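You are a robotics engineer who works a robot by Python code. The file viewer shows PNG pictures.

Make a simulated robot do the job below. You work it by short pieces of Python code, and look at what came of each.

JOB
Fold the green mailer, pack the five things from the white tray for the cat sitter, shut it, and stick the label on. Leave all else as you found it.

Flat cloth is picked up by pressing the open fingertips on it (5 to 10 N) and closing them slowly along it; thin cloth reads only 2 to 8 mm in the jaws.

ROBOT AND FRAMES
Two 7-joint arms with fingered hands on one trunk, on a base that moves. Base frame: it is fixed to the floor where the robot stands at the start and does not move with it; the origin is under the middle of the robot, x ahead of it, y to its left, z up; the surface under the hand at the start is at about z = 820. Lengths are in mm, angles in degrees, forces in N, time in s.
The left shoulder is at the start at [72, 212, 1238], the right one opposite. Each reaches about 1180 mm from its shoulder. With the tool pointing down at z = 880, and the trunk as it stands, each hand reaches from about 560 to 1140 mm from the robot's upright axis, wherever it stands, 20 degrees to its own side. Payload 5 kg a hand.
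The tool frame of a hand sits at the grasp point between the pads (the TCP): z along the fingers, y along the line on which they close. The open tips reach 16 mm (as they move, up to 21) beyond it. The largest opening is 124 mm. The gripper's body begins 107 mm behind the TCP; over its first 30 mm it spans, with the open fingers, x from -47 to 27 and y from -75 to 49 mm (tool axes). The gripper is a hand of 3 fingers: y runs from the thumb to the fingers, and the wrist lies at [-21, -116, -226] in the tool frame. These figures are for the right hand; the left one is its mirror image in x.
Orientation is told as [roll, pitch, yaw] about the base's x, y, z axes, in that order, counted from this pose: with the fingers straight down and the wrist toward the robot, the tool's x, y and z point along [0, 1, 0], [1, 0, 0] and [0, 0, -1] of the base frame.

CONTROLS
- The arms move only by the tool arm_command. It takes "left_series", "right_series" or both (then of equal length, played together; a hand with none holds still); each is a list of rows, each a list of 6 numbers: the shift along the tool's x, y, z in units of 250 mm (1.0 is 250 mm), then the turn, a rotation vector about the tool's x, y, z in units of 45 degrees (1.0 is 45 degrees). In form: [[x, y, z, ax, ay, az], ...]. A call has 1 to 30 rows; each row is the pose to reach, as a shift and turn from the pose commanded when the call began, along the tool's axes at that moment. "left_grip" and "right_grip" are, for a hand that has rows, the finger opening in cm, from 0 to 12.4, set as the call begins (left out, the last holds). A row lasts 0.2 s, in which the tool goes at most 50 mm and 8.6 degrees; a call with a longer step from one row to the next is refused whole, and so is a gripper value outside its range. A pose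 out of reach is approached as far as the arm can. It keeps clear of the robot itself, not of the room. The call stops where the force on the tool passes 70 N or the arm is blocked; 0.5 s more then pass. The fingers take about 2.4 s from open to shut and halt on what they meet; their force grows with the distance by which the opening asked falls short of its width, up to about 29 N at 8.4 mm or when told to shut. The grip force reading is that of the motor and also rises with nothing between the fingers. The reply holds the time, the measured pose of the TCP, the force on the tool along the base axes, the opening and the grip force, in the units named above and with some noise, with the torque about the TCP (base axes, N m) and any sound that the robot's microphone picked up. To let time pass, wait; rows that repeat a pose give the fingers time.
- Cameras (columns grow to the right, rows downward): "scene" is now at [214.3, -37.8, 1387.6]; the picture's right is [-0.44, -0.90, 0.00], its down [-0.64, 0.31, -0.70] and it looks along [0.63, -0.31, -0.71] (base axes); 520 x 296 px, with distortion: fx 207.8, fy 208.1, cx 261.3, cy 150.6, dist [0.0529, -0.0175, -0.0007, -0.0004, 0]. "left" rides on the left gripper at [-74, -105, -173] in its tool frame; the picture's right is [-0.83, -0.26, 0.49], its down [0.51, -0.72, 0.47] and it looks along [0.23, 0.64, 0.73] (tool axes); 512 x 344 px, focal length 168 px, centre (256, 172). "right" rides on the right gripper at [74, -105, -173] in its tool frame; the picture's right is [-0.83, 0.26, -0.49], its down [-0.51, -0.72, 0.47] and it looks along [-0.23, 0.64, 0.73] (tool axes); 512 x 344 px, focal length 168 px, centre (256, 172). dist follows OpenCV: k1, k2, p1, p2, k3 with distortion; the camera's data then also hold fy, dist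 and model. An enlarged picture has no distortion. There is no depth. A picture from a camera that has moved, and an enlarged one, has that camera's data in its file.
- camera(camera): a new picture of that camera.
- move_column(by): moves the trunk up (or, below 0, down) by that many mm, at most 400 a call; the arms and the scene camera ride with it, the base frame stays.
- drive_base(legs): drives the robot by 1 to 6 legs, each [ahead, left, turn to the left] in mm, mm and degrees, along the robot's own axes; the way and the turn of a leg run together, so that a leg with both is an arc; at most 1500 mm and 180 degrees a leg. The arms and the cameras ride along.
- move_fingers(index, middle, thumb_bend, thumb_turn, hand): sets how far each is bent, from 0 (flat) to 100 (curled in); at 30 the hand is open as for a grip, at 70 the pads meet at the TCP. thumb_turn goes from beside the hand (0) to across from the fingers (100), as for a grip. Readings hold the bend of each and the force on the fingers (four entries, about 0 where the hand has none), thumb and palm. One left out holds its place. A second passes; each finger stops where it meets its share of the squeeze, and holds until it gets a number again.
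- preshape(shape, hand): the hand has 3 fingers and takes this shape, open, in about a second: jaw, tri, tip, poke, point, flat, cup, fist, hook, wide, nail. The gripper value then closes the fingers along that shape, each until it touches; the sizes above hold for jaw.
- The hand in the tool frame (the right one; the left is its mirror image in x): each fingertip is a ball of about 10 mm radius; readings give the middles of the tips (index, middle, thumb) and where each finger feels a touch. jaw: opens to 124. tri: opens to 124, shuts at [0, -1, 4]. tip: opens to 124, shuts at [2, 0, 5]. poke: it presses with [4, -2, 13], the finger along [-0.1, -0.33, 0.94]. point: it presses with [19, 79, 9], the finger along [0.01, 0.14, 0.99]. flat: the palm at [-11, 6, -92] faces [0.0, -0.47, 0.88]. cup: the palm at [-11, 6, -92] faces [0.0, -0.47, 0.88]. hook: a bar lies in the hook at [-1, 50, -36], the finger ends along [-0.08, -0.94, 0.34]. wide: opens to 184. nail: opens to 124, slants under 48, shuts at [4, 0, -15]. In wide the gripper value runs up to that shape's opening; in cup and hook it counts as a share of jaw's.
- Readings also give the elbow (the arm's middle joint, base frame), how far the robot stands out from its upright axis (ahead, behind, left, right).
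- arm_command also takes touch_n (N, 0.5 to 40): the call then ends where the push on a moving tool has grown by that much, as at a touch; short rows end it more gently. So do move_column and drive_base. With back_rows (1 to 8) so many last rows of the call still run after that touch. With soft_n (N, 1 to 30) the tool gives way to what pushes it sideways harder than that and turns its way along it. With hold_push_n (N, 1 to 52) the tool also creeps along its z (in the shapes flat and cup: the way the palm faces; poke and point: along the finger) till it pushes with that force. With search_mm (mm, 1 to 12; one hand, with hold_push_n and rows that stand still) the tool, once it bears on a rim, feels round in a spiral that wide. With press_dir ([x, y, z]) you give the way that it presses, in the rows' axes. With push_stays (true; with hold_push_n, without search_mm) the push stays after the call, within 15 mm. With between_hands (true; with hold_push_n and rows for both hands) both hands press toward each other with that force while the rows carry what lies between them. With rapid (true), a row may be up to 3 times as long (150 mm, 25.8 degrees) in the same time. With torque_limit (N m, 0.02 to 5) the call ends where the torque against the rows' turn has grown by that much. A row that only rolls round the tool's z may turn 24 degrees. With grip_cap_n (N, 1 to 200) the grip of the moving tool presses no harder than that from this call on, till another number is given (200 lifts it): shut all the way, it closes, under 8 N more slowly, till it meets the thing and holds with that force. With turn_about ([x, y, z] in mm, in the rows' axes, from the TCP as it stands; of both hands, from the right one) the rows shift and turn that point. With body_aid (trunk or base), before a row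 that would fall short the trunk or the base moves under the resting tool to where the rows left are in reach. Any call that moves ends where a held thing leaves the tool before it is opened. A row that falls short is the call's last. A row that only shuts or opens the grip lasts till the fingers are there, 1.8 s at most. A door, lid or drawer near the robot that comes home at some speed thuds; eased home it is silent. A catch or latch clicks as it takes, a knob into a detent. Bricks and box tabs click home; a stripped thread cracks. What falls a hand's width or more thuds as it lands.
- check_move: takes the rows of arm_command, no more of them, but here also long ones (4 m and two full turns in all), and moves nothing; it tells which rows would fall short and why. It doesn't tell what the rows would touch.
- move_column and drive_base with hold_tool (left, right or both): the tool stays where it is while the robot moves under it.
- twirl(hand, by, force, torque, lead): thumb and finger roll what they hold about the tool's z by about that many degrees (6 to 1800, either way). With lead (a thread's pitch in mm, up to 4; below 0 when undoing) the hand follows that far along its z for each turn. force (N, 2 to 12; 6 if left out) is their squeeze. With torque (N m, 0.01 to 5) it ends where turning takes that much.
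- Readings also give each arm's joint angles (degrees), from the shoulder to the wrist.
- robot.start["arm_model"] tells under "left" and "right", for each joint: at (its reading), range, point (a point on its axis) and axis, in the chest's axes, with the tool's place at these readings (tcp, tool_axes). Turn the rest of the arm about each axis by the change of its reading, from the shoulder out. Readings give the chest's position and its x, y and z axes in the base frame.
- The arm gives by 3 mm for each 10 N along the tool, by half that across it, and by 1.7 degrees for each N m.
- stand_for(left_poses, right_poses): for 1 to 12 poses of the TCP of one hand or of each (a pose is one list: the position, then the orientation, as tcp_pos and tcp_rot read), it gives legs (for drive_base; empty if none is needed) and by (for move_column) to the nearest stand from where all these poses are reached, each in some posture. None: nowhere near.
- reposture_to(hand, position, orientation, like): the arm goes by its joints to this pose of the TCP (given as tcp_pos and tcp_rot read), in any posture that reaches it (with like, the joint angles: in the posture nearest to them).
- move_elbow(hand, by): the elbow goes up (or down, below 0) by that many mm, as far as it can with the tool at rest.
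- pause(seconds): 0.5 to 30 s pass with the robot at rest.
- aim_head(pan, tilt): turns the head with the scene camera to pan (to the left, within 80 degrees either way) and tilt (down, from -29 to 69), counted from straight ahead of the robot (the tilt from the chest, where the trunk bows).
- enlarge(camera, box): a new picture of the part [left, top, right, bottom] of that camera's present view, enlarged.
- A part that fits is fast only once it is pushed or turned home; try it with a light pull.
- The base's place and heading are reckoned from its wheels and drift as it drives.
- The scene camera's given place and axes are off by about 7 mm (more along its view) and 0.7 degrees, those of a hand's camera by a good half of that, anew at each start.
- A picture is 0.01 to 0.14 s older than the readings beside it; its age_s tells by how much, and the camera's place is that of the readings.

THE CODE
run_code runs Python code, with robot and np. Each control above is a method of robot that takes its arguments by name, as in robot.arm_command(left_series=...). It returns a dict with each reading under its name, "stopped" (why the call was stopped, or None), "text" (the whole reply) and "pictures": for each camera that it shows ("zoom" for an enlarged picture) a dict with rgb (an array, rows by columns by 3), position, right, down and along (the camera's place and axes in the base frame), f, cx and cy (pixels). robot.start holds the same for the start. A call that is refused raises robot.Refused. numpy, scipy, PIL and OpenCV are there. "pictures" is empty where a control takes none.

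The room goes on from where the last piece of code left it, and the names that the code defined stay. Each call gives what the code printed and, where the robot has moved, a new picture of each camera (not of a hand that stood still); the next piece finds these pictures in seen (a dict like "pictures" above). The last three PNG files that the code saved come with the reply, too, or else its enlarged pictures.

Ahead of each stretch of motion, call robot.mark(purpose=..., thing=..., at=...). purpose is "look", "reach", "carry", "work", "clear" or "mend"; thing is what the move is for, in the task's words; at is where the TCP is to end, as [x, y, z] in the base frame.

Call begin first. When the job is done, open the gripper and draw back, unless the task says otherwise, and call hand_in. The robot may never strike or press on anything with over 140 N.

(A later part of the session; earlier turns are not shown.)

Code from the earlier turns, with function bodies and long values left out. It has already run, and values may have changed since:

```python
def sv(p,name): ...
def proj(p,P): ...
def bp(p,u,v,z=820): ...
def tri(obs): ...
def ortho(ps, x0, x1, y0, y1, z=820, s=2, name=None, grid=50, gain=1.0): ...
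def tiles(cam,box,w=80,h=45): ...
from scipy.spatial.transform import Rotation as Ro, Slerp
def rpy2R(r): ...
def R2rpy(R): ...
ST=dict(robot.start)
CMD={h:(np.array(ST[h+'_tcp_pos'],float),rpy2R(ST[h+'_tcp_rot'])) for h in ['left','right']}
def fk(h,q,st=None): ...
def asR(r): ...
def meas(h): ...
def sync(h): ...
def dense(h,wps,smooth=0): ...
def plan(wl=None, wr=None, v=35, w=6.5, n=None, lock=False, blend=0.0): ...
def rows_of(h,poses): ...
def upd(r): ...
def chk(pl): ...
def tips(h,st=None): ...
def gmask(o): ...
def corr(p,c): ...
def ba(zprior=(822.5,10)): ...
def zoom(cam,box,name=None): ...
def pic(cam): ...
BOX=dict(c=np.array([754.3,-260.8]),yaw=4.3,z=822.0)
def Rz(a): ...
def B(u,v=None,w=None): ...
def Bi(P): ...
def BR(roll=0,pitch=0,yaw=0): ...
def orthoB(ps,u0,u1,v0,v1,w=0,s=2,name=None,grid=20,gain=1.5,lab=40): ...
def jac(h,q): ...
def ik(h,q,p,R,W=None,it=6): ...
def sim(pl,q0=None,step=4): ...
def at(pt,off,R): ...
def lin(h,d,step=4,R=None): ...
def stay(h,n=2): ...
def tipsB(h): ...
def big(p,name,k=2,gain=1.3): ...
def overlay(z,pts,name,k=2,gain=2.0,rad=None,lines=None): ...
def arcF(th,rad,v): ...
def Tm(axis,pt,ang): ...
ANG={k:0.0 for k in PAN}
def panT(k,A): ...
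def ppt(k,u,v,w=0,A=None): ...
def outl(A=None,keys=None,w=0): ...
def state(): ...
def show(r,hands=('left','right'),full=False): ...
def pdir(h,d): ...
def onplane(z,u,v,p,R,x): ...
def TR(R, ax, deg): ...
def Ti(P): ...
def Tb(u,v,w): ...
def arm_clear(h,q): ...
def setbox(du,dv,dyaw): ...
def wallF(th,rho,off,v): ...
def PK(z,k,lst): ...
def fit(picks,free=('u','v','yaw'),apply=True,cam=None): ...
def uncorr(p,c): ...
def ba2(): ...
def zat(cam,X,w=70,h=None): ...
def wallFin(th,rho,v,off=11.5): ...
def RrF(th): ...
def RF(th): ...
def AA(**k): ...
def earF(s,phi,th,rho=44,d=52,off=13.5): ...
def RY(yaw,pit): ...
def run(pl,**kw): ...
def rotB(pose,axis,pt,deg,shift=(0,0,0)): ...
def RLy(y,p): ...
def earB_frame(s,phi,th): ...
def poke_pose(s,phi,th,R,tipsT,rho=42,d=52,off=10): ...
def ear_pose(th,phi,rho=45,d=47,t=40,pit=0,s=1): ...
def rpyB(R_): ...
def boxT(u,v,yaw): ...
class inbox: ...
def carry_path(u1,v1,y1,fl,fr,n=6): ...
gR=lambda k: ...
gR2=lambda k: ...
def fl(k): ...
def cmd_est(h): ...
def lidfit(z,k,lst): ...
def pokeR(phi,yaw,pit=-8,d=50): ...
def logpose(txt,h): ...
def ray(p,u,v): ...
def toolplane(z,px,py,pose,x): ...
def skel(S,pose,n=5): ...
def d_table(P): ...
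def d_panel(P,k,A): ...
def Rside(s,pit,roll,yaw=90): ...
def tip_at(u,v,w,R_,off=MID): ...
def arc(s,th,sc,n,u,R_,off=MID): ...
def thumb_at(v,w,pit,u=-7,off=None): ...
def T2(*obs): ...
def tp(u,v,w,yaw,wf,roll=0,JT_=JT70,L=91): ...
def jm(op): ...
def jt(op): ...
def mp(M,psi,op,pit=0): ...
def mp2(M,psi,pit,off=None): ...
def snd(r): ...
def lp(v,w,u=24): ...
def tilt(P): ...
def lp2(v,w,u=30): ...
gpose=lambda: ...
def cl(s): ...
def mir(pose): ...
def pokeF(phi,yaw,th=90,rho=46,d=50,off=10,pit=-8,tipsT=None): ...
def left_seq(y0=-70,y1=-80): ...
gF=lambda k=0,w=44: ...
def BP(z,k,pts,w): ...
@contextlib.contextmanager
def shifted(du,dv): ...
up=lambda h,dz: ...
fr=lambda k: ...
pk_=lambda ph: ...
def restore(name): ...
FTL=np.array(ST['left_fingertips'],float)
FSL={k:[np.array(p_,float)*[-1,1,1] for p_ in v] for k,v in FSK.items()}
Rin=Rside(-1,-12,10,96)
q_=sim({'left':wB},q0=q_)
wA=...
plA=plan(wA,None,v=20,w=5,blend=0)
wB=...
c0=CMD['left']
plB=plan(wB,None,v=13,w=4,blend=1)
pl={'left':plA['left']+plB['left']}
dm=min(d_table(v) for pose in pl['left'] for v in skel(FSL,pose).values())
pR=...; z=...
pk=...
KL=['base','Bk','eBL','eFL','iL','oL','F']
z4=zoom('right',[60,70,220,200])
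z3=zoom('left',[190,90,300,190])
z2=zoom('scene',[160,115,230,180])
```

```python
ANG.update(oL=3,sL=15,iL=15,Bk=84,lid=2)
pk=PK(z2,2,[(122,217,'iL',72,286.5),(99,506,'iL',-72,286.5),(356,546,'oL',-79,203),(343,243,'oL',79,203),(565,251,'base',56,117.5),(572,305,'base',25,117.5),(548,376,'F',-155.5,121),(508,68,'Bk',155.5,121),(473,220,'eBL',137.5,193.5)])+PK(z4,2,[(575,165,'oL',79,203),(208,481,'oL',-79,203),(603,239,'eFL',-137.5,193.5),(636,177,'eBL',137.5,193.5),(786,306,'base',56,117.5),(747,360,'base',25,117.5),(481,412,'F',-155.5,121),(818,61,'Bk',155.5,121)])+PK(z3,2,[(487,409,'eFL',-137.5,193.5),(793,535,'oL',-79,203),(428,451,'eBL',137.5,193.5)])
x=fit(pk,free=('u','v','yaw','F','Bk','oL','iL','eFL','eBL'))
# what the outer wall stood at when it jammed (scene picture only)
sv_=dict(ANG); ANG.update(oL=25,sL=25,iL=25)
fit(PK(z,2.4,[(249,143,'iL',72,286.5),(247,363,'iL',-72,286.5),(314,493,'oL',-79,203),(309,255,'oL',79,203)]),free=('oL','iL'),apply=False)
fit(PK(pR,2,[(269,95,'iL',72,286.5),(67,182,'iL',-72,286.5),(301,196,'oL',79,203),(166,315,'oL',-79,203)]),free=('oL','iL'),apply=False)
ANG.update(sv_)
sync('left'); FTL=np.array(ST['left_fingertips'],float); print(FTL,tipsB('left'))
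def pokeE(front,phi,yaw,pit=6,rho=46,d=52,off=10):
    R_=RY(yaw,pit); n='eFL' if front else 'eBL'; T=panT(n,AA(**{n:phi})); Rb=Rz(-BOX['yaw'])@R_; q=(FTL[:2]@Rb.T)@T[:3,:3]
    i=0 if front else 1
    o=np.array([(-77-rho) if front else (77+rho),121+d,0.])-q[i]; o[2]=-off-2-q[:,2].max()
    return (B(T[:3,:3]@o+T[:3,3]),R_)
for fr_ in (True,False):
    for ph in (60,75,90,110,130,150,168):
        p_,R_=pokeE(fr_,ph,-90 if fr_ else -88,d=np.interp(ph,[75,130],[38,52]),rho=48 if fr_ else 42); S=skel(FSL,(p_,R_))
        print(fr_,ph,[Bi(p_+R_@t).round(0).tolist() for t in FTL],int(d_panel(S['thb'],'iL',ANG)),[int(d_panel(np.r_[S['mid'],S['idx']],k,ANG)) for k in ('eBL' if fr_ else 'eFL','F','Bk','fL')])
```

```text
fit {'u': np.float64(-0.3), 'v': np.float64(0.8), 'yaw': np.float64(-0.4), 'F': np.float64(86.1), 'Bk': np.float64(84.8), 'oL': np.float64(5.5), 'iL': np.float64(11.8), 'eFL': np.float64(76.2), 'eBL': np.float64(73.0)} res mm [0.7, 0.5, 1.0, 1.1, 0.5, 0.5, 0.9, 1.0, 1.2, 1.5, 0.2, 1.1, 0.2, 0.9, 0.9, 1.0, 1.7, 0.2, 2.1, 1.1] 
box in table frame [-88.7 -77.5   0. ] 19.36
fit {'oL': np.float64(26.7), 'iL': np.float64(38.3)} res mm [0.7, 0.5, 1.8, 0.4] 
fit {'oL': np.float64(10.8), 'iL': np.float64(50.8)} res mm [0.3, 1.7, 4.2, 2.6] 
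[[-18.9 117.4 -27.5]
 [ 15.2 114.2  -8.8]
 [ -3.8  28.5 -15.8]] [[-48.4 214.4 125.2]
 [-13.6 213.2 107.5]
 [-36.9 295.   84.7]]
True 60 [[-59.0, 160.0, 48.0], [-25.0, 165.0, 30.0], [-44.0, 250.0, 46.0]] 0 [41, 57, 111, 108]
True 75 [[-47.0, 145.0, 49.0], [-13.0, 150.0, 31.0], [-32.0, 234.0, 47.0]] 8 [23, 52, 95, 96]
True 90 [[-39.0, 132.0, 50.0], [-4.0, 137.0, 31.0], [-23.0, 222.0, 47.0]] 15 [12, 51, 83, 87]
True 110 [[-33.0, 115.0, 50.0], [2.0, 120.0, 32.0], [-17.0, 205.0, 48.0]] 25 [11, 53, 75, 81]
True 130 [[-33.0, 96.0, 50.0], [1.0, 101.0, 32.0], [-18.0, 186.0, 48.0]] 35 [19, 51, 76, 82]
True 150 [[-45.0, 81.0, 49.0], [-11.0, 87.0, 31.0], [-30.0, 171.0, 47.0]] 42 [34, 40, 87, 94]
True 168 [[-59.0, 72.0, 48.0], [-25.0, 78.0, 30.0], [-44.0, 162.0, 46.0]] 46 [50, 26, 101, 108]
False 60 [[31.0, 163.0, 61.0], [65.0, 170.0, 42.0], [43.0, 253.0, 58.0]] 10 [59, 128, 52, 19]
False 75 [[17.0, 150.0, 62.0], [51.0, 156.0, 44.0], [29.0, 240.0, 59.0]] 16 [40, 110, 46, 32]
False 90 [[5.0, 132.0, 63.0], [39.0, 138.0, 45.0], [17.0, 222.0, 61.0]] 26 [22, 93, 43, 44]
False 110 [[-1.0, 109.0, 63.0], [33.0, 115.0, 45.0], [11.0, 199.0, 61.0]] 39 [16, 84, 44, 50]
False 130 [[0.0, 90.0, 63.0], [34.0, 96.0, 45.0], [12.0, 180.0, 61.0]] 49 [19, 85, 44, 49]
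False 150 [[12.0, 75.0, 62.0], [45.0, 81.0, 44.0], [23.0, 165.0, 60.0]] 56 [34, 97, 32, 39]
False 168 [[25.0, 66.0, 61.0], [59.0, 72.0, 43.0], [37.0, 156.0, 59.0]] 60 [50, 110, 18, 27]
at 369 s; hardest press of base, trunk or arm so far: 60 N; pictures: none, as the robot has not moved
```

```python
def Ip(u,v,w,yaw=-90,pit=10): R_=RY(yaw,pit); return (at(B(u,v,w),FTL[0],R_),R_)
def Mp(u,v,w,yaw=-81,pit=10): R_=RY(yaw,pit); return (at(B(u,v,w),FTL[1],R_),R_)
seg1=[Ip(-48,182,92,pit=-3),Ip(-46,154,58),Ip(-45,125,52),Ip(-45,98,51),Ip(-50,82,50),Ip(-59,72,49)]
seg2=[Ip(-48,95,53),Ip(-46,130,57),Ip(-38,160,66,pit=13),Mp(40,171,50,pit=13),Mp(48,152,46),Mp(48,125,45),Mp(48,100,45),Mp(52,83,44),Mp(59,72,43)]
c0=CMD['left']; p1=plan(seg1,None,v=16,w=7)['left']; CMD['left']=seg1[-1]; p2=plan(seg2,None,v=19,w=7)['left']; CMD['left']=c0
pl={'left':p1+[p1[-1]]+p2}; sim(pl)
mn={}
for pose in pl['left']:
    S=skel(FSL,pose); body=np.array([pose[0]+pose[1]@np.array([37,y,z_]) for y in (-60,-20,20,45) for z_ in (-100,-130,-159)])
    for k,v in (('thb-iL',d_panel(S['thb'],'iL',ANG)),('body-fL',d_panel(body,'fL',ANG)),('fing-Bk',d_panel(S['mid'],'Bk',ANG)),('fing-F',d_panel(S['idx'],'F',ANG))): mn[k]=min(mn.get(k,999),round(v))
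print(mn,len(pl['left']))
if mn['thb-iL']>9:
    robot.mark(purpose='mend',thing='overfold the left ears so they clear the side wall',at=[float(x) for x in pl['left'][-1][0]])
    r=run({'left':p1+[p1[-1]]},goon=True); print(tipsB('left'))
    pR=pic('right'); overlay(pR,[],'a',2,1.8,lines=outl(AA(eFL=168),keys=KL))
    if not r['stopped']:
        r=run({'left':p2},goon=True,hold=1); print(tipsB('left'))
        z=zoom('scene',[140,100,300,200]); overlay(z,[],'b',2.4,1.5,lines=outl(AA(eFL=87,eBL=168),keys=KL))
        z4=zoom('right',[60,70,260,210]); overlay(z4,[],'c',2,2.2,lines=outl(AA(eFL=87,eBL=168),keys=KL))
```

```text
left n 23 q [ 79.  60. -55. 101.  85. -71. -28.] elbow [-521.  405.  271.] wrist [-141.  179.  296.] {'table': 187, 'wall': 97, 'card': 566} err 0.2
{'thb-iL': 19, 'body-fL': 14, 'fing-Bk': 19, 'fing-F': 26} 23
L B [-37.3, 192.8, 42.7] r [0.4, 9.5, -89.6] F [0.3, 0.1, -0.6] w 73.3 gf 0.4 ff [0.7, 0.1, 0.1, 0.0, 0.0, 0.0]
  > left_touch: [[-26.1, 122.0, -24.2], -, -]
  > right_touch: [[9.2, -3.5, 4.7], [-15.3, -1.5, 3.6], [0.7, -5.7, 2.8]]
[[-55.7  75.1  48.2]
 [-20.3  78.   34. ]
 [-41.  162.1  53.6]]
L B [25.0, 181.0, 55.0] r [-0.2, 10.3, -81.3] F [-1.0, -1.0, 0.9] w 75.0 gf 0.6 ff [0.0, 0.7, 0.0, 0.0, 0.0, 0.1]
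  > left_touch: [-, [24.0, 123.9, -7.0], -]
  > right_touch: [[9.4, -2.8, 4.8], [-16.5, -0.3, 4.3], [0.1, -6.0, 2.6]]
[[ 22.3  60.6  59.8]
 [ 59.5  69.   44.8]
 [ 26.  149.9  65.5]]
at 375 s; hardest press of base, trunk or arm so far: 60 N; pictures: scene, left, a.png, b.png, c.png
```

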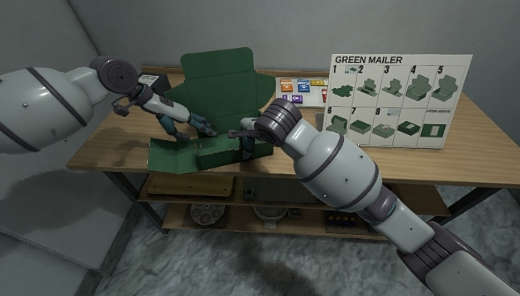

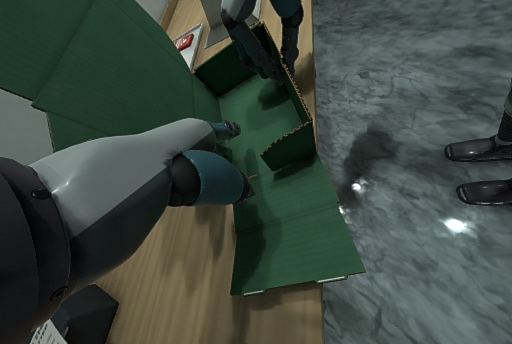

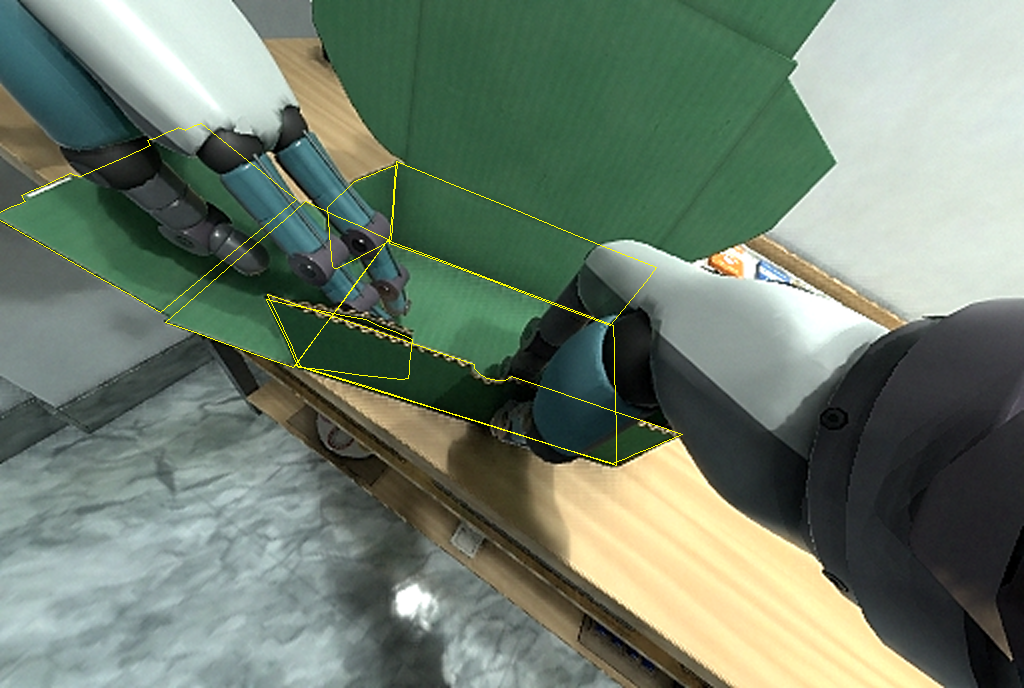

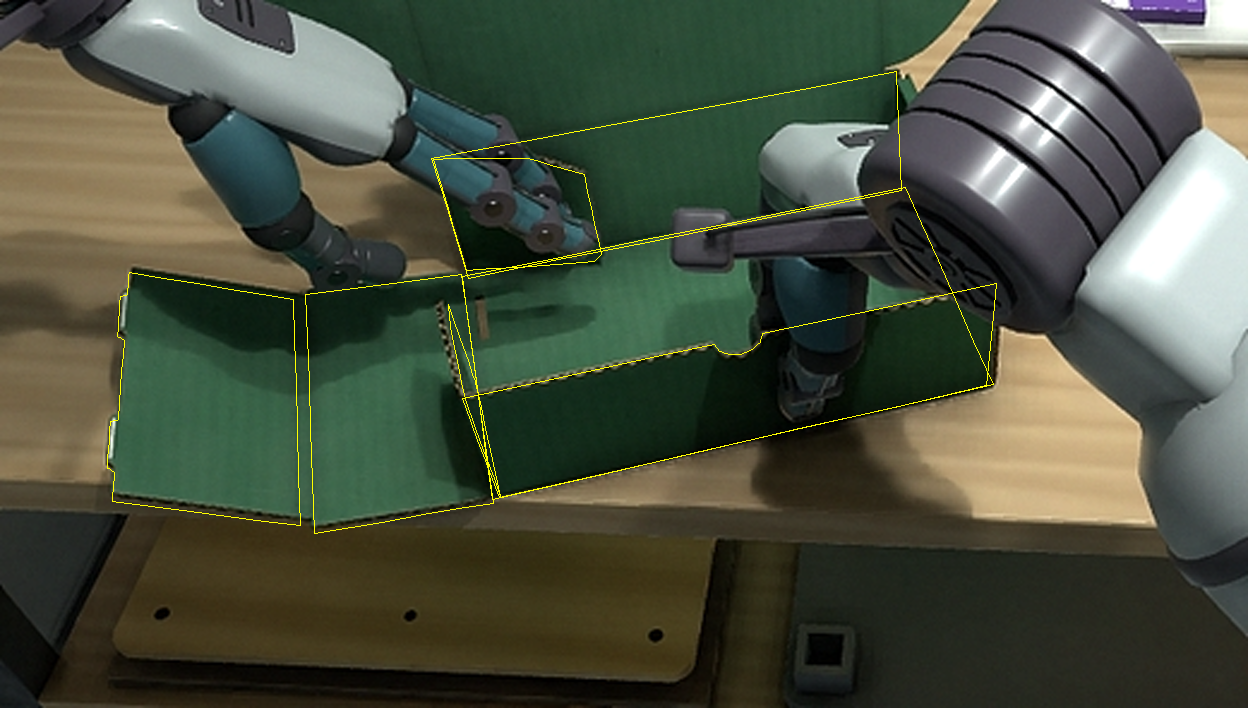

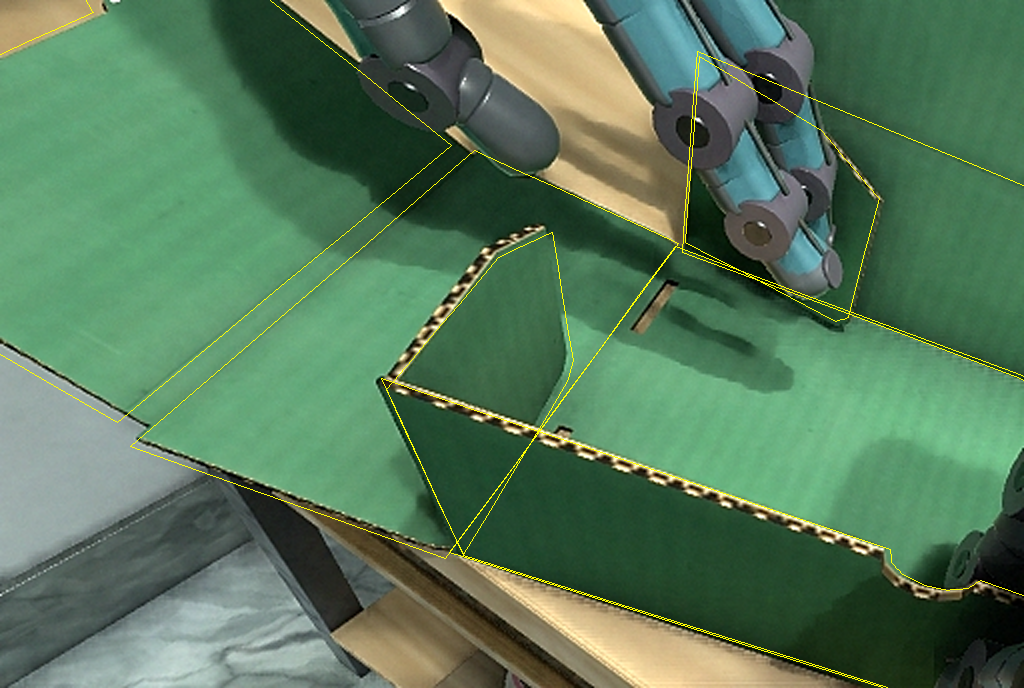

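```python
ANG.update(eFL=84,eBL=84,oL=6.5); sync('left'); FTL=np.array(ST['left_fingertips'],float); print(FTL)
FSL={'mid':[(13,43,-103),(15,83,-58),(15.5,103,-29),tuple(FTL[1])],'idx':[(-12,37,-93),(-15,76,-56),(-17,99,-38),tuple(FTL[0])],'thb':[(0,-47,-104),(0,-25,-39),(-2,2,-19),tuple(FTL[2])]}
def LR(pit,roll,yaw): return mir((B(0,0,0),Rside(-1,pit,roll,yaw)))[1]
def Lm(u,v,w,R_): return (at(B(u,v,w),FTL[1],R_),R_)
def Larc(th,s,n,u,R_):
    t=np.radians(th); return Lm(u,124+s*np.cos(t)+n*np.sin(t),-1.25+s*np.sin(t)-n*np.cos(t),R_)
Rf=LR(-30,20,94)
wE=[Mp(49,92,47),Mp(46,130,52),Mp(34,185,68,pit=6),Lm(0,255,82,LR(-6,8,88)),Lm(-32,300,62,LR(-20,15,92)),Lm(-46,300,34,LR(-28,19,94)),Lm(-52,275,14,Rf),Lm(-55,240,6,Rf),Lm(-55,214,9,Rf)]
thl=[(22,74,-52,Rf),(35,70,-40,LR(-29,18,95)),(50,68,-22,LR(-28,13,95)),(65,68,-2,LR(-27,7,94)),(80,68,12,LR(-26,3,92))]
wF=[Larc(th,s,11.5,u,R_) for th,s,u,R_ in thl]
plE=plan(wE,None,v=21,w=6,blend=1); q_=sim(plE); q_=sim({'left':wF},q0=q_)
for pose in plE['left']:
    S=skel(FSL,pose); print(Bi(pose[0]+pose[1]@FTL[1]).round(0),Bi(pose[0]+pose[1]@FTL[0]).round(0),{k:(int(d_table(v)),int(d_panel(v,'iL',ANG)),int(min(d_panel(v,'eBL',ANG),d_panel(v,'eFL',ANG)))) for k,v in S.items()})
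for pose,(th,_,_,_) in zip(wF,thl):
    S=skel(FSL,pose); A_=AA(oL=th); Ti_=np.linalg.inv(panT('oL',A_)); ii=(Ti_@np.r_[Bi(pose[0]+pose[1]@FTL[0]),1])[:3]
    print(th,Bi(pose[0]+pose[1]@FTL[1]).round(0),'idx in oL',ii.round(0),{k:(int(d_table(v)),float(round(d_panel(v,'oL',A_),1)),float(round(d_panel(v,'iL',A_),1))) for k,v in S.items()})
def roll_pose(pit,op=58,tv=136,tw=52,u=-7): R_=RY(-90,pit); return (at(B(u,tv,tw),jt(op)*[-1,1,1],R_),R_)
for pit in (-55,-45,-35,-20,0):
    pose=roll_pose(pit); print(pit,Bi(pose[0]+pose[1]@(jm(58)*[-1,1,1])).round(0),end=' '); q_=sim({'left':[pose]*2},q0=q_)
```

```text
[[-21.1 115.8 -25.8]
 [ 17.  115.9 -10.8]
 [ -3.8  28.5 -15.8]]
left n 19 q [  22.   69.  -17.   96.  141.  -50. -117.] elbow [-726.  451.  235.] wrist [-313.  396.   84.] {'table': 64, 'wall': 89, 'card': 584} err 0.1
left n 5 q [ 47.  66. -32.  93. 130. -56. -84.] elbow [-645.  438.  231.] wrist [-217.  353.  156.] {'table': 62, 'wall': 128, 'card': 725} err 0.0
[52. 88. 47.] [15. 80. 62.] {'mid': (48, 123, 19), 'idx': (63, 128, 21), 'thb': (69, 60, 39)}
[ 48. 108.  49.] [ 11. 100.  64.] {'mid': (51, 106, 3), 'idx': (65, 114, 8), 'thb': (71, 51, 58)}
[ 45. 128.  52.] [  8. 120.  67.] {'mid': (53, 89, 2), 'idx': (68, 101, 2), 'thb': (73, 42, 79)}
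[ 42. 148.  57.] [  5. 140.  72.] {'mid': (59, 75, 21), 'idx': (74, 90, 12), 'thb': (77, 33, 99)}
[ 38. 169.  63.] [  0. 161.  78.] {'mid': (64, 65, 41), 'idx': (79, 81, 32), 'thb': (80, 29, 120)}
[ 32. 188.  67.] [ -5. 181.  82.] {'mid': (69, 57, 60), 'idx': (84, 73, 51), 'thb': (82, 25, 140)}
[ 23. 207.  73.] [-15. 203.  86.] {'mid': (74, 51, 78), 'idx': (88, 65, 72), 'thb': (81, 29, 161)}
[ 14. 227.  77.] [-25. 224.  89.] {'mid': (78, 44, 96), 'idx': (90, 55, 95), 'thb': (79, 43, 182)}
[  4. 246.  79.] [-36. 245.  89.] {'mid': (80, 35, 116), 'idx': (90, 44, 117), 'thb': (77, 59, 202)}
[ -7. 263.  77.] [-47. 265.  85.] {'mid': (78, 24, 133), 'idx': (89, 31, 137), 'thb': (73, 74, 220)}
[-17. 279.  71.] [-58. 283.  78.] {'mid': (73, 16, 148), 'idx': (88, 24, 156), 'thb': (68, 88, 236)}
[-28. 292.  64.] [-68. 298.  68.] {'mid': (66, 18, 162), 'idx': (87, 26, 173), 'thb': (64, 102, 248)}
[-37. 298.  52.] [-77. 306.  55.] {'mid': (58, 22, 170), 'idx': (84, 30, 182), 'thb': (61, 110, 254)}
[-44. 298.  39.] [-84. 307.  40.] {'mid': (50, 25, 170), 'idx': (81, 34, 183), 'thb': (59, 115, 252)}
[-49. 289.  26.] [-88. 299.  26.] {'mid': (41, 29, 162), 'idx': (76, 37, 176), 'thb': (58, 114, 243)}
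[-52. 274.  16.] [-91. 284.  16.] {'mid': (33, 29, 147), 'idx': (71, 39, 162), 'thb': (55, 110, 229)}
[-54. 255.  10.] [-93. 265.   9.] {'mid': (26, 24, 129), 'idx': (65, 35, 143), 'thb': (50, 103, 211)}
[-55. 235.   8.] [-94. 245.   7.] {'mid': (20, 14, 109), 'idx': (59, 28, 123), 'thb': (45, 93, 192)}
[-55. 214.   9.] [-95. 224.   8.] {'mid': (15, 2, 88), 'idx': (53, 21, 103), 'thb': (38, 81, 171)}
22 [-52. 197.  16.] idx in oL [-92. 207. -17.] {'mid': (18, 10.1, 11.9), 'idx': (47, 19.8, 23.8), 'thb': (30, 95.1, 92.9)}
35 [-40. 188.  29.] idx in oL [-80. 203. -18.] {'mid': (31, 10.2, 15.0), 'idx': (43, 15.6, 19.4), 'thb': (16, 95.5, 95.0)}
50 [-22. 177.  43.] idx in oL [-61. 202. -18.] {'mid': (45, 10.2, 18.3), 'idx': (50, 15.3, 18.9), 'thb': (1, 97.8, 99.1)}
65 [ -2. 163.  56.] idx in oL [-41. 204. -18.] {'mid': (57, 10.1, 20.6), 'idx': (66, 15.1, 18.1), 'thb': (12, 99.4, 102.7)}
80 [ 12. 147.  64.] idx in oL [-26. 204. -18.] {'mid': (65, 10.0, 21.7), 'idx': (77, 16.0, 18.6), 'thb': (22, 96.3, 105.3)}
-55 [  8.  90. 115.] left n 2 q [ 44.  53. -25.  94. 148. -53. -92.] elbow [-626.  383.  144.] wrist [-197.  273.  121.] {'table': 47, 'wall': 195, 'card': 638} err 0.0
-45 [  8.  80. 106.] left n 2 q [ 50.  58. -32.  97. 140. -48. -83.] elbow [-611.  402.  182.] wrist [-192.  259.  160.] {'table': 87, 'wall': 175, 'card': 630} err 0.1
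-35 [ 8. 71. 96.] left n 2 q [ 58.  61. -40. 100. 130. -46. -73.] elbow [-591.  414.  217.] wrist [-185.  238.  196.] {'table': 122, 'wall': 164, 'card': 615} err 0.1
-20 [ 8. 62. 77.] left n 2 q [ 72.  62. -53. 102. 113. -47. -54.] elbow [-555.  416.  256.] wrist [-170.  197.  241.] {'table': 167, 'wall': 162, 'card': 581} err 0.0
0 [ 8. 58. 51.] left n 2 q [ 85.  58. -65. 103.  94. -59. -34.] elbow [-499.  395.  283.] wrist [-146.  127.  281.] {'table': 202, 'wall': 183, 'card': 517} err 0.0
at 375 s; hardest press of base, trunk or arm so far: 60 N; pictures: none, as the robot has not moved
```

```python
thl=[(22,74,-53,LR(-25,19,95)),(35,70,-44,LR(-15,17,97)),(50,68,-24,LR(-12,13,97)),(65,68,-3,LR(-14,8,96)),(80,68,12,LR(-17,3,94))]
wF=[Larc(th,s,11.5,u,R_) for th,s,u,R_ in thl]
c0=CMD['left']; CMD['left']=plE['left'][-1]; plF=plan(wF,None,v=12,w=4,blend=1); CMD['left']=c0
sim({'left':plE['left']+plF['left']})
for pose,(th,_,_,_) in zip(wF,thl):
    S=skel(FSL,pose); A_=AA(oL=th); Ti_=np.linalg.inv(panT('oL',A_)); ii=(Ti_@np.r_[Bi(pose[0]+pose[1]@FTL[0]),1])[:3]
    print(th,Bi(pose[0]+pose[1]@FTL[1]).round(0),'idx in oL',ii.round(0),{k:(int(d_table(v)),float(round(d_panel(v,'oL',A_),1)),float(round(d_panel(v,'iL',A_),1))) for k,v in S.items()})
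dm={k:min(d_table(skel(FSL,pose)[k]) for pose in plE['left']+plF['left']) for k in FSL}; print(dm,len(plE['left']),len(plF['left']))
if dm['thb']>20 and dm['mid']>13:
    robot.mark(purpose='reach',thing='underside of the left outer wall',at=[float(x) for x in wE[-1][0]])
    r=run(plE,goon=True); print(tipsB('left'))
    z=zoom('scene',[140,100,300,200]); overlay(z,[],'b',2.4,1.5,lines=outl(AA(oL=14),keys=KL))
    z4=zoom('right',[20,50,220,200]); overlay(z4,[],'c',2,2.0,lines=outl(AA(oL=14),keys=KL))
```

```text
left n 30 q [ 51.  67. -32.  95. 118. -60. -74.] elbow [-634.  440.  243.] wrist [-204.  338.  202.] {'table': 64, 'wall': 89, 'card': 584} err 0.1
22 [-53. 197.  16.] idx in oL [-93. 207. -16.] {'mid': (18, 9.6, 10.9), 'idx': (48, 19.6, 23.4), 'thb': (33, 94.2, 90.8)}
35 [-44. 188.  29.] idx in oL [-84. 203. -15.] {'mid': (31, 9.7, 11.0), 'idx': (47, 13.7, 17.7), 'thb': (28, 92.3, 90.2)}
50 [-24. 177.  43.] idx in oL [-64. 201. -15.] {'mid': (45, 10.2, 14.4), 'idx': (52, 12.4, 16.6), 'thb': (30, 94.0, 93.5)}
65 [ -3. 163.  56.] idx in oL [-42. 203. -16.] {'mid': (57, 10.1, 18.4), 'idx': (66, 13.2, 16.4), 'thb': (37, 97.6, 99.0)}
80 [ 12. 147.  64.] idx in oL [-26. 205. -17.] {'mid': (65, 10.0, 21.1), 'idx': (78, 15.1, 17.4), 'thb': (39, 98.8, 103.5)}
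{'mid': np.float64(15.937853568270922), 'idx': np.float64(46.359782177911384), 'thb': np.float64(25.955566126110845)} 19 11
L B [-39.5, 309.4, -60.1] r [22.7, -26.7, -104.8] F [0.0, 0.4, -0.6] w 74.9 gf 0.3 ff [0.0, 0.2, 0.1, 0.0, 0.1, 0.0]
  > right_touch: [[8.9, -3.2, 5.7], [-16.0, -1.5, 3.8], [0.3, -5.5, 3.0]]
[[-93.6 223.3   5.8]
 [-54.  214.    4.5]
 [-53.7 292.9 -35.6]]
at 380 s; hardest press of base, trunk or arm so far: 60 N; pictures: scene, left, b.png, c.png
```

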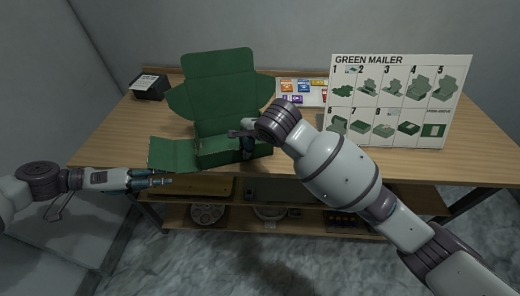

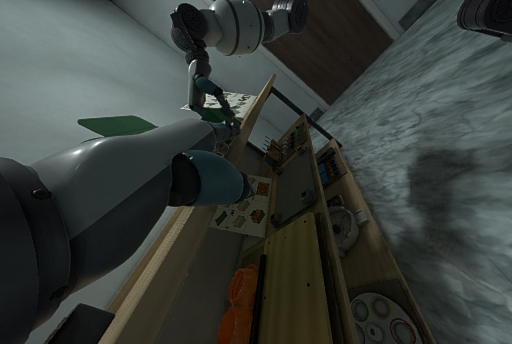

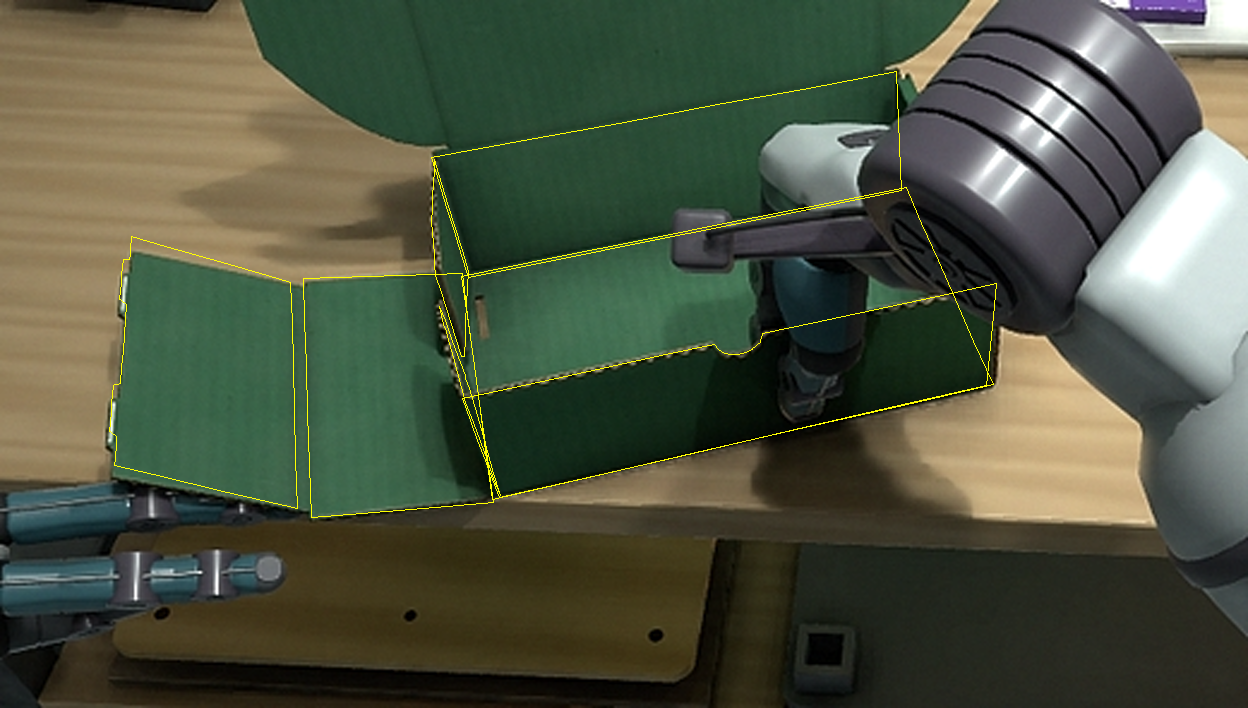

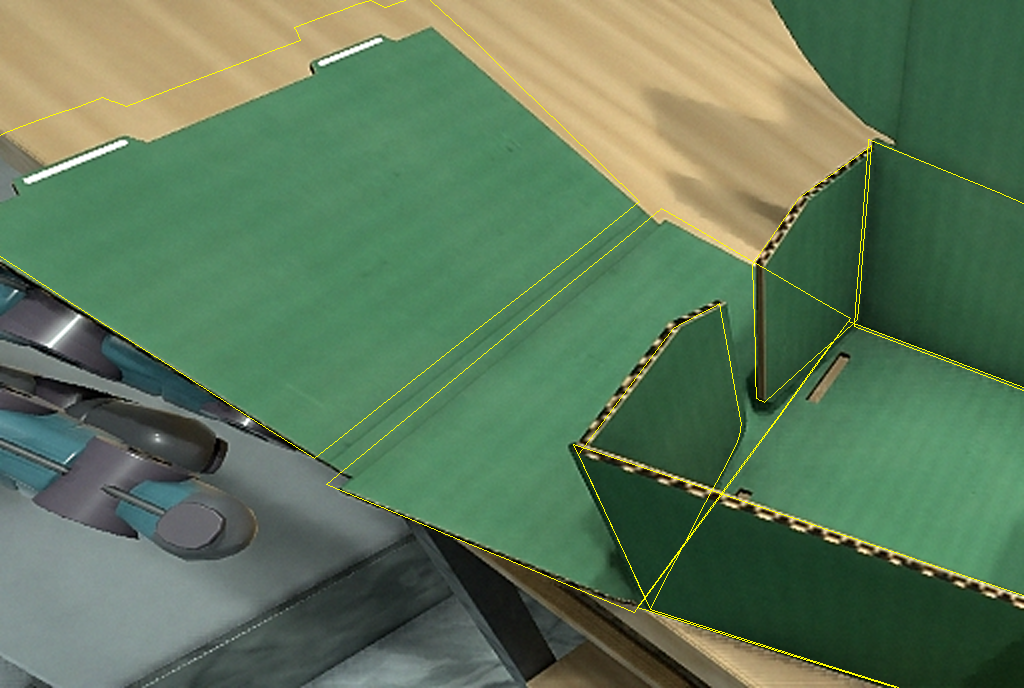

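```python
sync('left'); FTL=np.array(ST['left_fingertips'],float); print(FTL)
wF=[Lm(-54,208,11,Rf)]+[Larc(th,s,11.5,u,R_) for th,s,u,R_ in thl]
plF=plan(wF,None,v=12,w=4,blend=1)
robot.mark(purpose='work',thing='raise the left side wall',at=[float(x) for x in wF[-1][0]])
r=run(plF,goon=True); print(tipsB('left')); state()
A_=AA(oL=80,eFL=88,eBL=88)
z=zoom('scene',[140,100,300,200]); overlay(z,[],'b',2.4,1.5,lines=outl(A_,keys=KL))
z4=zoom('right',[70,20,270,210]); overlay(z4,[],'c',2,2.0,lines=outl(A_,keys=KL))
```

```text
[[-22.2 116.3 -25.8]
 [ 15.1 114.8  -9.5]
 [ -3.8  28.5 -15.8]]
L B [6.3, 255.4, 21.5] r [3.1, -16.9, -95.3] F [0.6, 2.1, -0.3] w 75.0 gf 0.5 ff [0.0, 1.8, 0.0, 0.0, 0.0, 0.1]
  > left_touch: [-, [24.8, 125.5, -4.9], -]
  > right_touch: [[8.8, -2.9, 5.2], [-16.5, -0.7, 3.8], [-0.4, -5.8, 3.6]]
[[-26.7 153.8  78.8]
 [ 15.1 146.2  65.4]
 [ -0.4 233.2  44.7]]
left B [  6.3 255.4  21.5] rot [  3.1 -16.9 -95.3] F [0.6, 2.1, -0.3] T [0.0, 0.07, 0.12] ff [0.0, 1.8, 0.0, 0.0, 0.0, 0.1] tips [[-22.2, 116.3, -25.8], [19.3, 116.0, -9.6], [-3.8, 28.5, -15.8]] q [53.9, 68.0, -35.7, 95.3, 120.2, -58.9, -75.2]
right B [-75.4 -25.4  42.5] rot [12.1 -0.6 -5.4] F [0.4, -1.1, 19.7] T [0.06, 0.0, -0.03] ff [22.6, 9.4, 0.0, 0.0, 30.4, 0.1] tips [[9.7, 2.5, 4.9], [-14.7, 5.5, 4.6], [-0.1, -13.5, 3.1]] q [64.9, 21.6, -49.2, 114.0, 27.0, -83.8, 48.9]
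at 383 s; hardest press of base, trunk or arm so far: 60 N; pictures: scene, left, b.png, c.png
```

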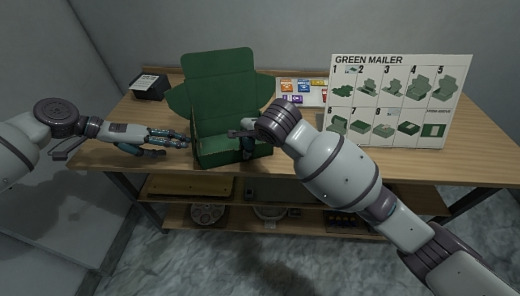

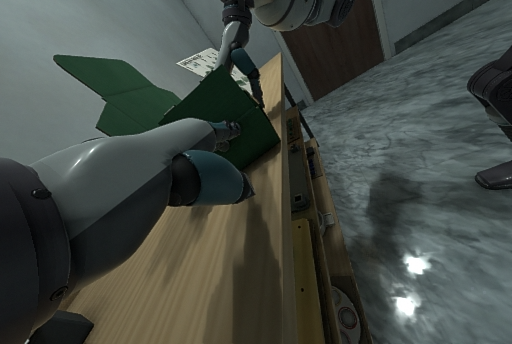

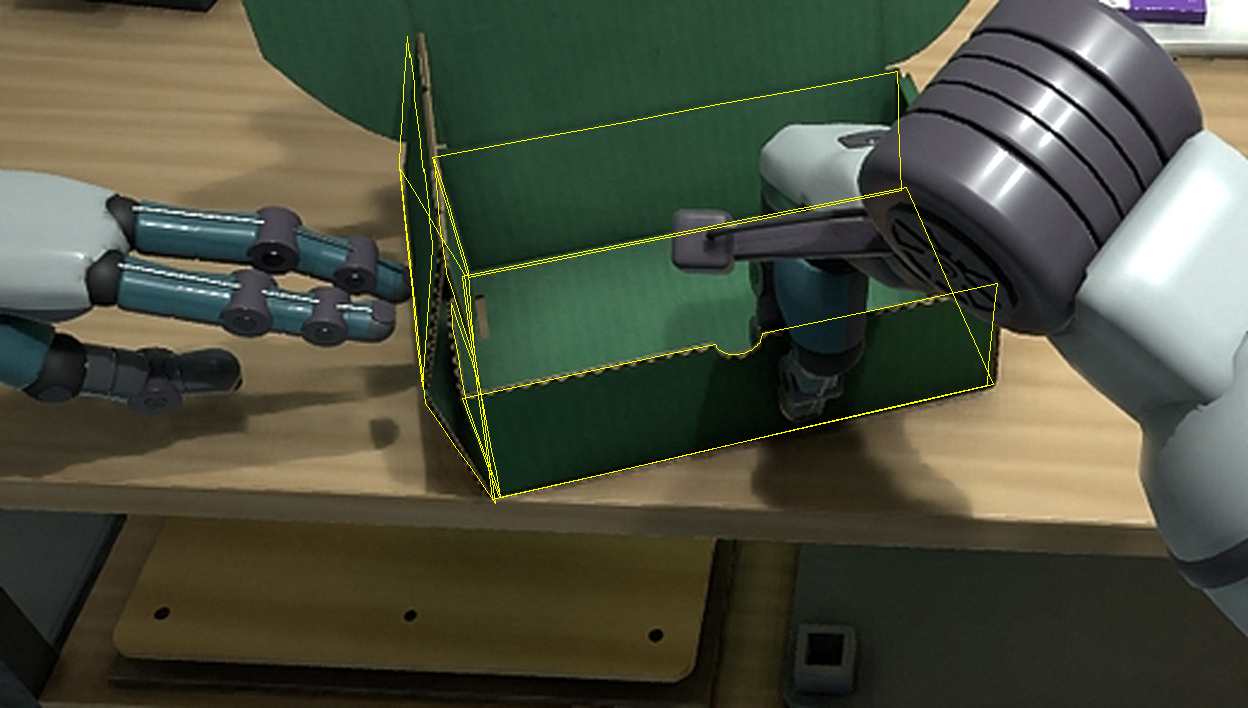

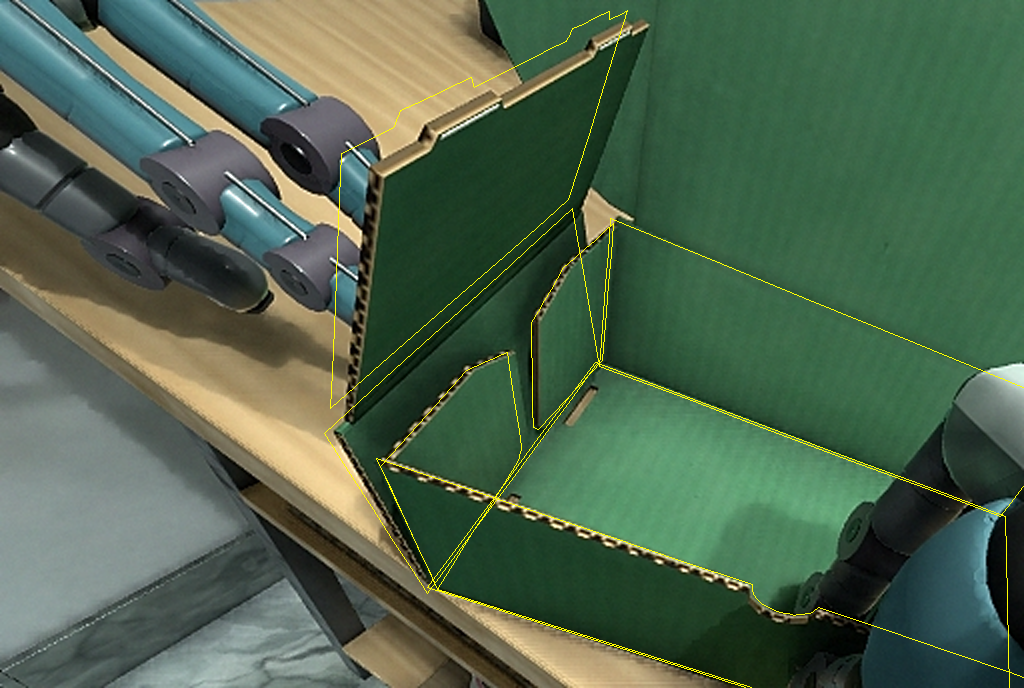

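```python
sync('left'); t0=np.array(ST['left_fingertips'][1]); JML=jm(58)*[-1,1,1]; JTL=jt(58)*[-1,1,1]
R_s=CMD['left'][1]; rows=[]
for i in range(1,13):
    f=i/12; off=np.array([np.interp(f,[0,.5,1],[t0[k],[16,74,4][k],JML[k]]) for k in range(3)])
    R_=Slerp([0,1],Ro.from_matrix([R_s,RY(-90,-28)]))(f).as_matrix()
    rows.append((at(B(15-7*f,146-8*f,65+35*f),off,R_),R_))
def Jm(v,w,pit,u=8): R_=RY(-90,pit); return (at(B(u,v,w),JML,R_),R_)
w2=[Jm(116,113,-36),Jm(97,115,-42),Jm(79,104,-42)]
c0=CMD['left']; CMD['left']=rows[-1]; p2=plan(w2,None,v=11,w=4,blend=1)['left']; CMD['left']=c0
pl={'left':rows+p2}; sim(pl); print([Bi(p_+R_@JTL).round(0).tolist() for p_,R_ in p2])
robot.mark(purpose='work',thing='roll the left inner wall over the ears',at=[float(x) for x in w2[-1][0]])
r=run(pl,goon=True,left_grip=5.8,grip_cap_n=30); print(tipsB('left')); state()
A_=AA(oL=90,sL=40,iL=40,eFL=90,eBL=90)
z=zoom('scene',[160,110,260,190]); overlay(z,[],'b',2.2,1.8,lines=outl(A_,keys=KL))
z4=zoom('right',[90,40,260,210]); overlay(z4,[],'c',2,2.0,lines=outl(A_,keys=KL))
```

```text
left n 19 q [ 50.  57. -29.  98. 133. -49. -78.] elbow [-610.  398.  175.] wrist [-191.  255.  172.] {'table': 98, 'wall': 135, 'card': 628} err 0.1
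[[-7.0, 197.0, 66.0], [-7.0, 187.0, 67.0], [-7.0, 176.0, 67.0], [-7.0, 165.0, 65.0], [-7.0, 155.0, 62.0], [-7.0, 146.0, 58.0], [-7.0, 138.0, 53.0]]
L B [-7.3, 111.3, 81.1] r [-0.2, -41.8, -89.6] F [-1.0, -0.1, 1.9] w 58.5 gf 0.0 ff [0.1, 1.8, 0.0, 0.0, 0.0, 0.0]
  > left_touch: [-, [14.2, 36.9, 16.2], -]
  > right_touch: [[9.0, -3.0, 4.7], [-16.2, -0.9, 4.9], [0.6, -6.2, 3.8]]
[[-14.7  79.7 103.2]
 [  8.6  80.2 104.2]
 [ -8.  138.5  51.7]]
left B [ -7.3 111.3  81.1] rot [ -0.2 -41.8 -89.6] F [-1.0, -0.1, 1.9] T [-0.04, -0.06, 0.01] ff [0.1, 1.8, 0.0, 0.0, 0.0, 0.0] tips [[-7.6, 38.3, 4.6], [15.7, 38.7, 3.6], [-0.4, -39.9, 3.8]] q [50.0, 57.2, -29.6, 98.3, 133.4, -48.5, -77.5]
right B [-76.8 -24.1  41.3] rot [12.1 -0.5 -5.4] F [-0.2, -0.7, 18.7] T [0.02, 0.1, -0.03] ff [22.0, 9.7, 0.1, 0.0, 30.5, 0.1] tips [[9.7, 2.5, 4.9], [-15.0, 5.5, 2.7], [-0.1, -13.5, 3.1]] q [64.9, 21.6, -49.1, 113.9, 27.1, -83.8, 48.8]
at 387 s; hardest press of base, trunk or arm so far: 60 N; pictures: scene, left, b.png, c.png
```

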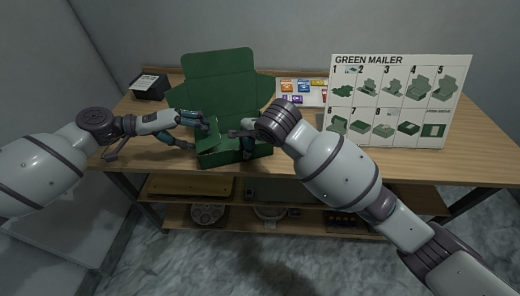

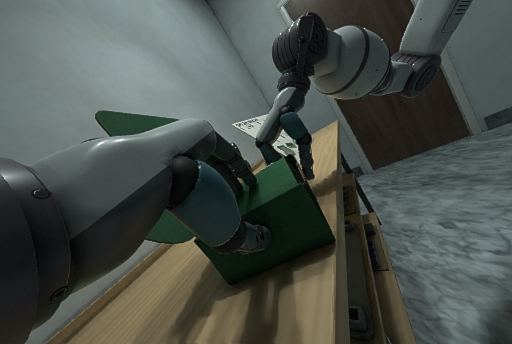

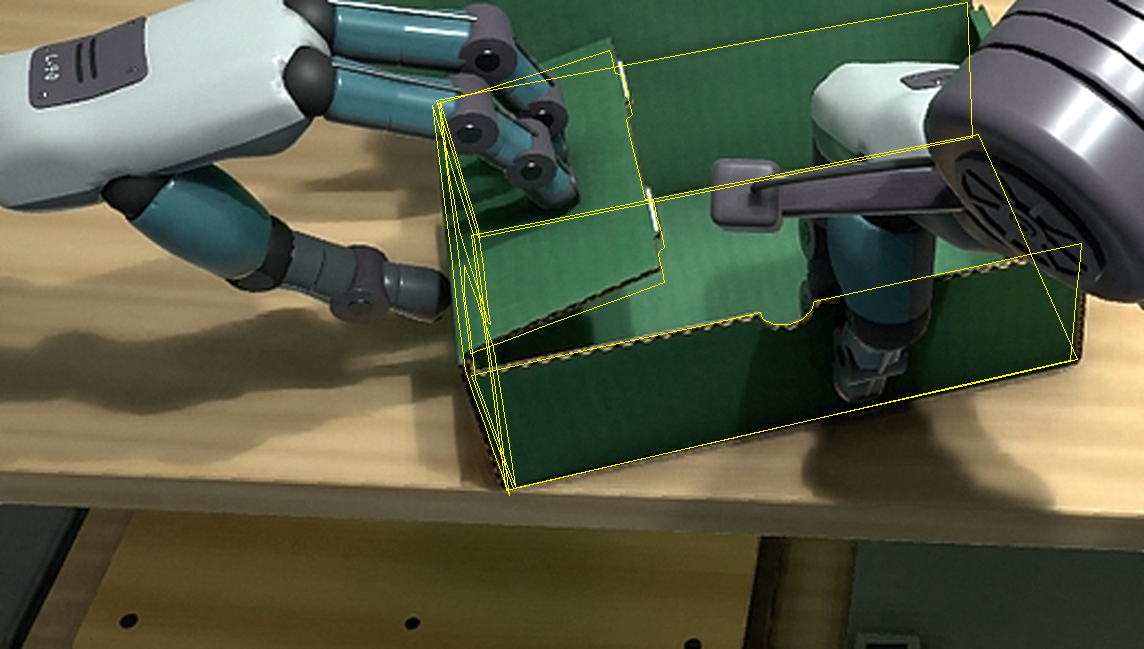

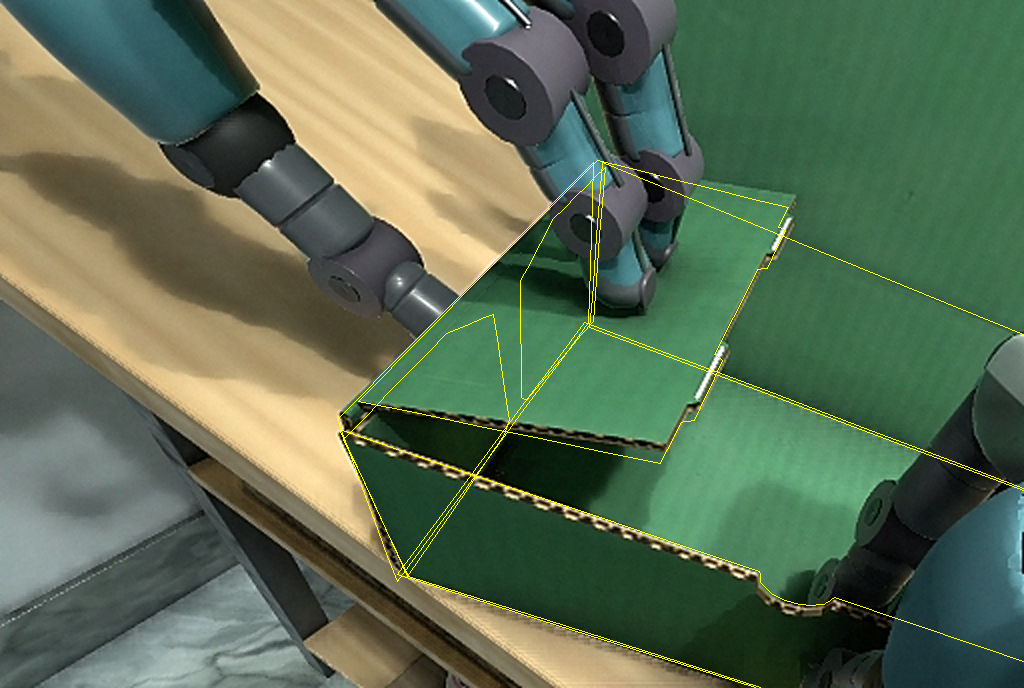

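```python
sync('left')
w3=[roll_pose(p_,tv=136.5,tw=tw,u=-5) for p_,tw in ((-32,51),(-20,49),(-9,46))]
pl=plan(w3,None,v=8,w=4,blend=1); sim(pl); print([Bi(p_+R_@JML).round(0).tolist() for p_,R_ in pl['left']])
robot.mark(purpose='work',thing='roll the left inner wall down',at=[float(x) for x in w3[-1][0]])
r=run(pl,goon=True,touch_n=10); print(tipsB('left')); state()
A_=AA(oL=90,sL=60,iL=60,eFL=90,eBL=90)
z=zoom('scene',[160,110,260,190]); overlay(z,[],'b',2.2,1.8,lines=outl(A_,keys=KL))
z4=zoom('right',[110,60,260,210]); overlay(z4,[],'c',2,2.0,lines=outl(A_,keys=KL))
```

```text
left n 9 q [ 74.  58. -52. 102.  98. -57. -42.] elbow [-530.  398.  245.] wrist [-156.  161.  260.] {'table': 111, 'wall': 168, 'card': 547} err 0.0
[[9.0, 76.0, 99.0], [10.0, 72.0, 94.0], [10.0, 69.0, 90.0], [10.0, 67.0, 85.0], [10.0, 65.0, 79.0], [10.0, 63.0, 74.0], [10.0, 61.0, 68.0], [10.0, 60.0, 63.0], [10.0, 59.0, 57.0]]
L B [-6.7, 97.8, 55.3] r [0.1, -9.3, -90.1] F [0.2, -0.7, 1.2] w 58.2 gf 0.1 ff [0.0, 1.8, 0.0, 0.1, 0.1, 0.1]
  > left_touch: [-, [20.1, 36.9, 16.0], -]
  > right_touch: [[8.8, -3.7, 5.7], [-16.1, -0.3, 3.6], [0.3, -6.2, 3.7]]
[[-14.3  59.2  56.9]
 [  8.5  58.4  57.1]
 [ -7.  136.5  45.1]]
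left B [-6.7 97.8 55.3] rot [  0.1  -9.3 -90.1] F [0.2, -0.7, 1.2] T [-0.02, -0.08, -0.01] ff [0.0, 1.8, 0.0, 0.1, 0.1, 0.1] tips [[-7.6, 38.3, 4.6], [15.2, 39.1, 4.6], [-0.4, -39.9, 3.8]] q [74.0, 58.4, -52.7, 102.6, 98.1, -55.8, -41.9]
right B [-76.8 -24.1  41.2] rot [12.1 -0.5 -5.4] F [0.4, -1.7, 18.8] T [0.04, 0.05, -0.06] ff [22.1, 9.8, 0.1, 0.0, 30.5, 0.0] tips [[9.7, 2.5, 4.9], [-15.0, 5.5, 2.7], [-0.1, -13.5, 3.1]] q [64.9, 21.6, -49.1, 113.9, 27.1, -83.8, 48.8]
at 389 s; hardest press of base, trunk or arm so far: 60 N; pictures: scene, left, b.png, c.png
```

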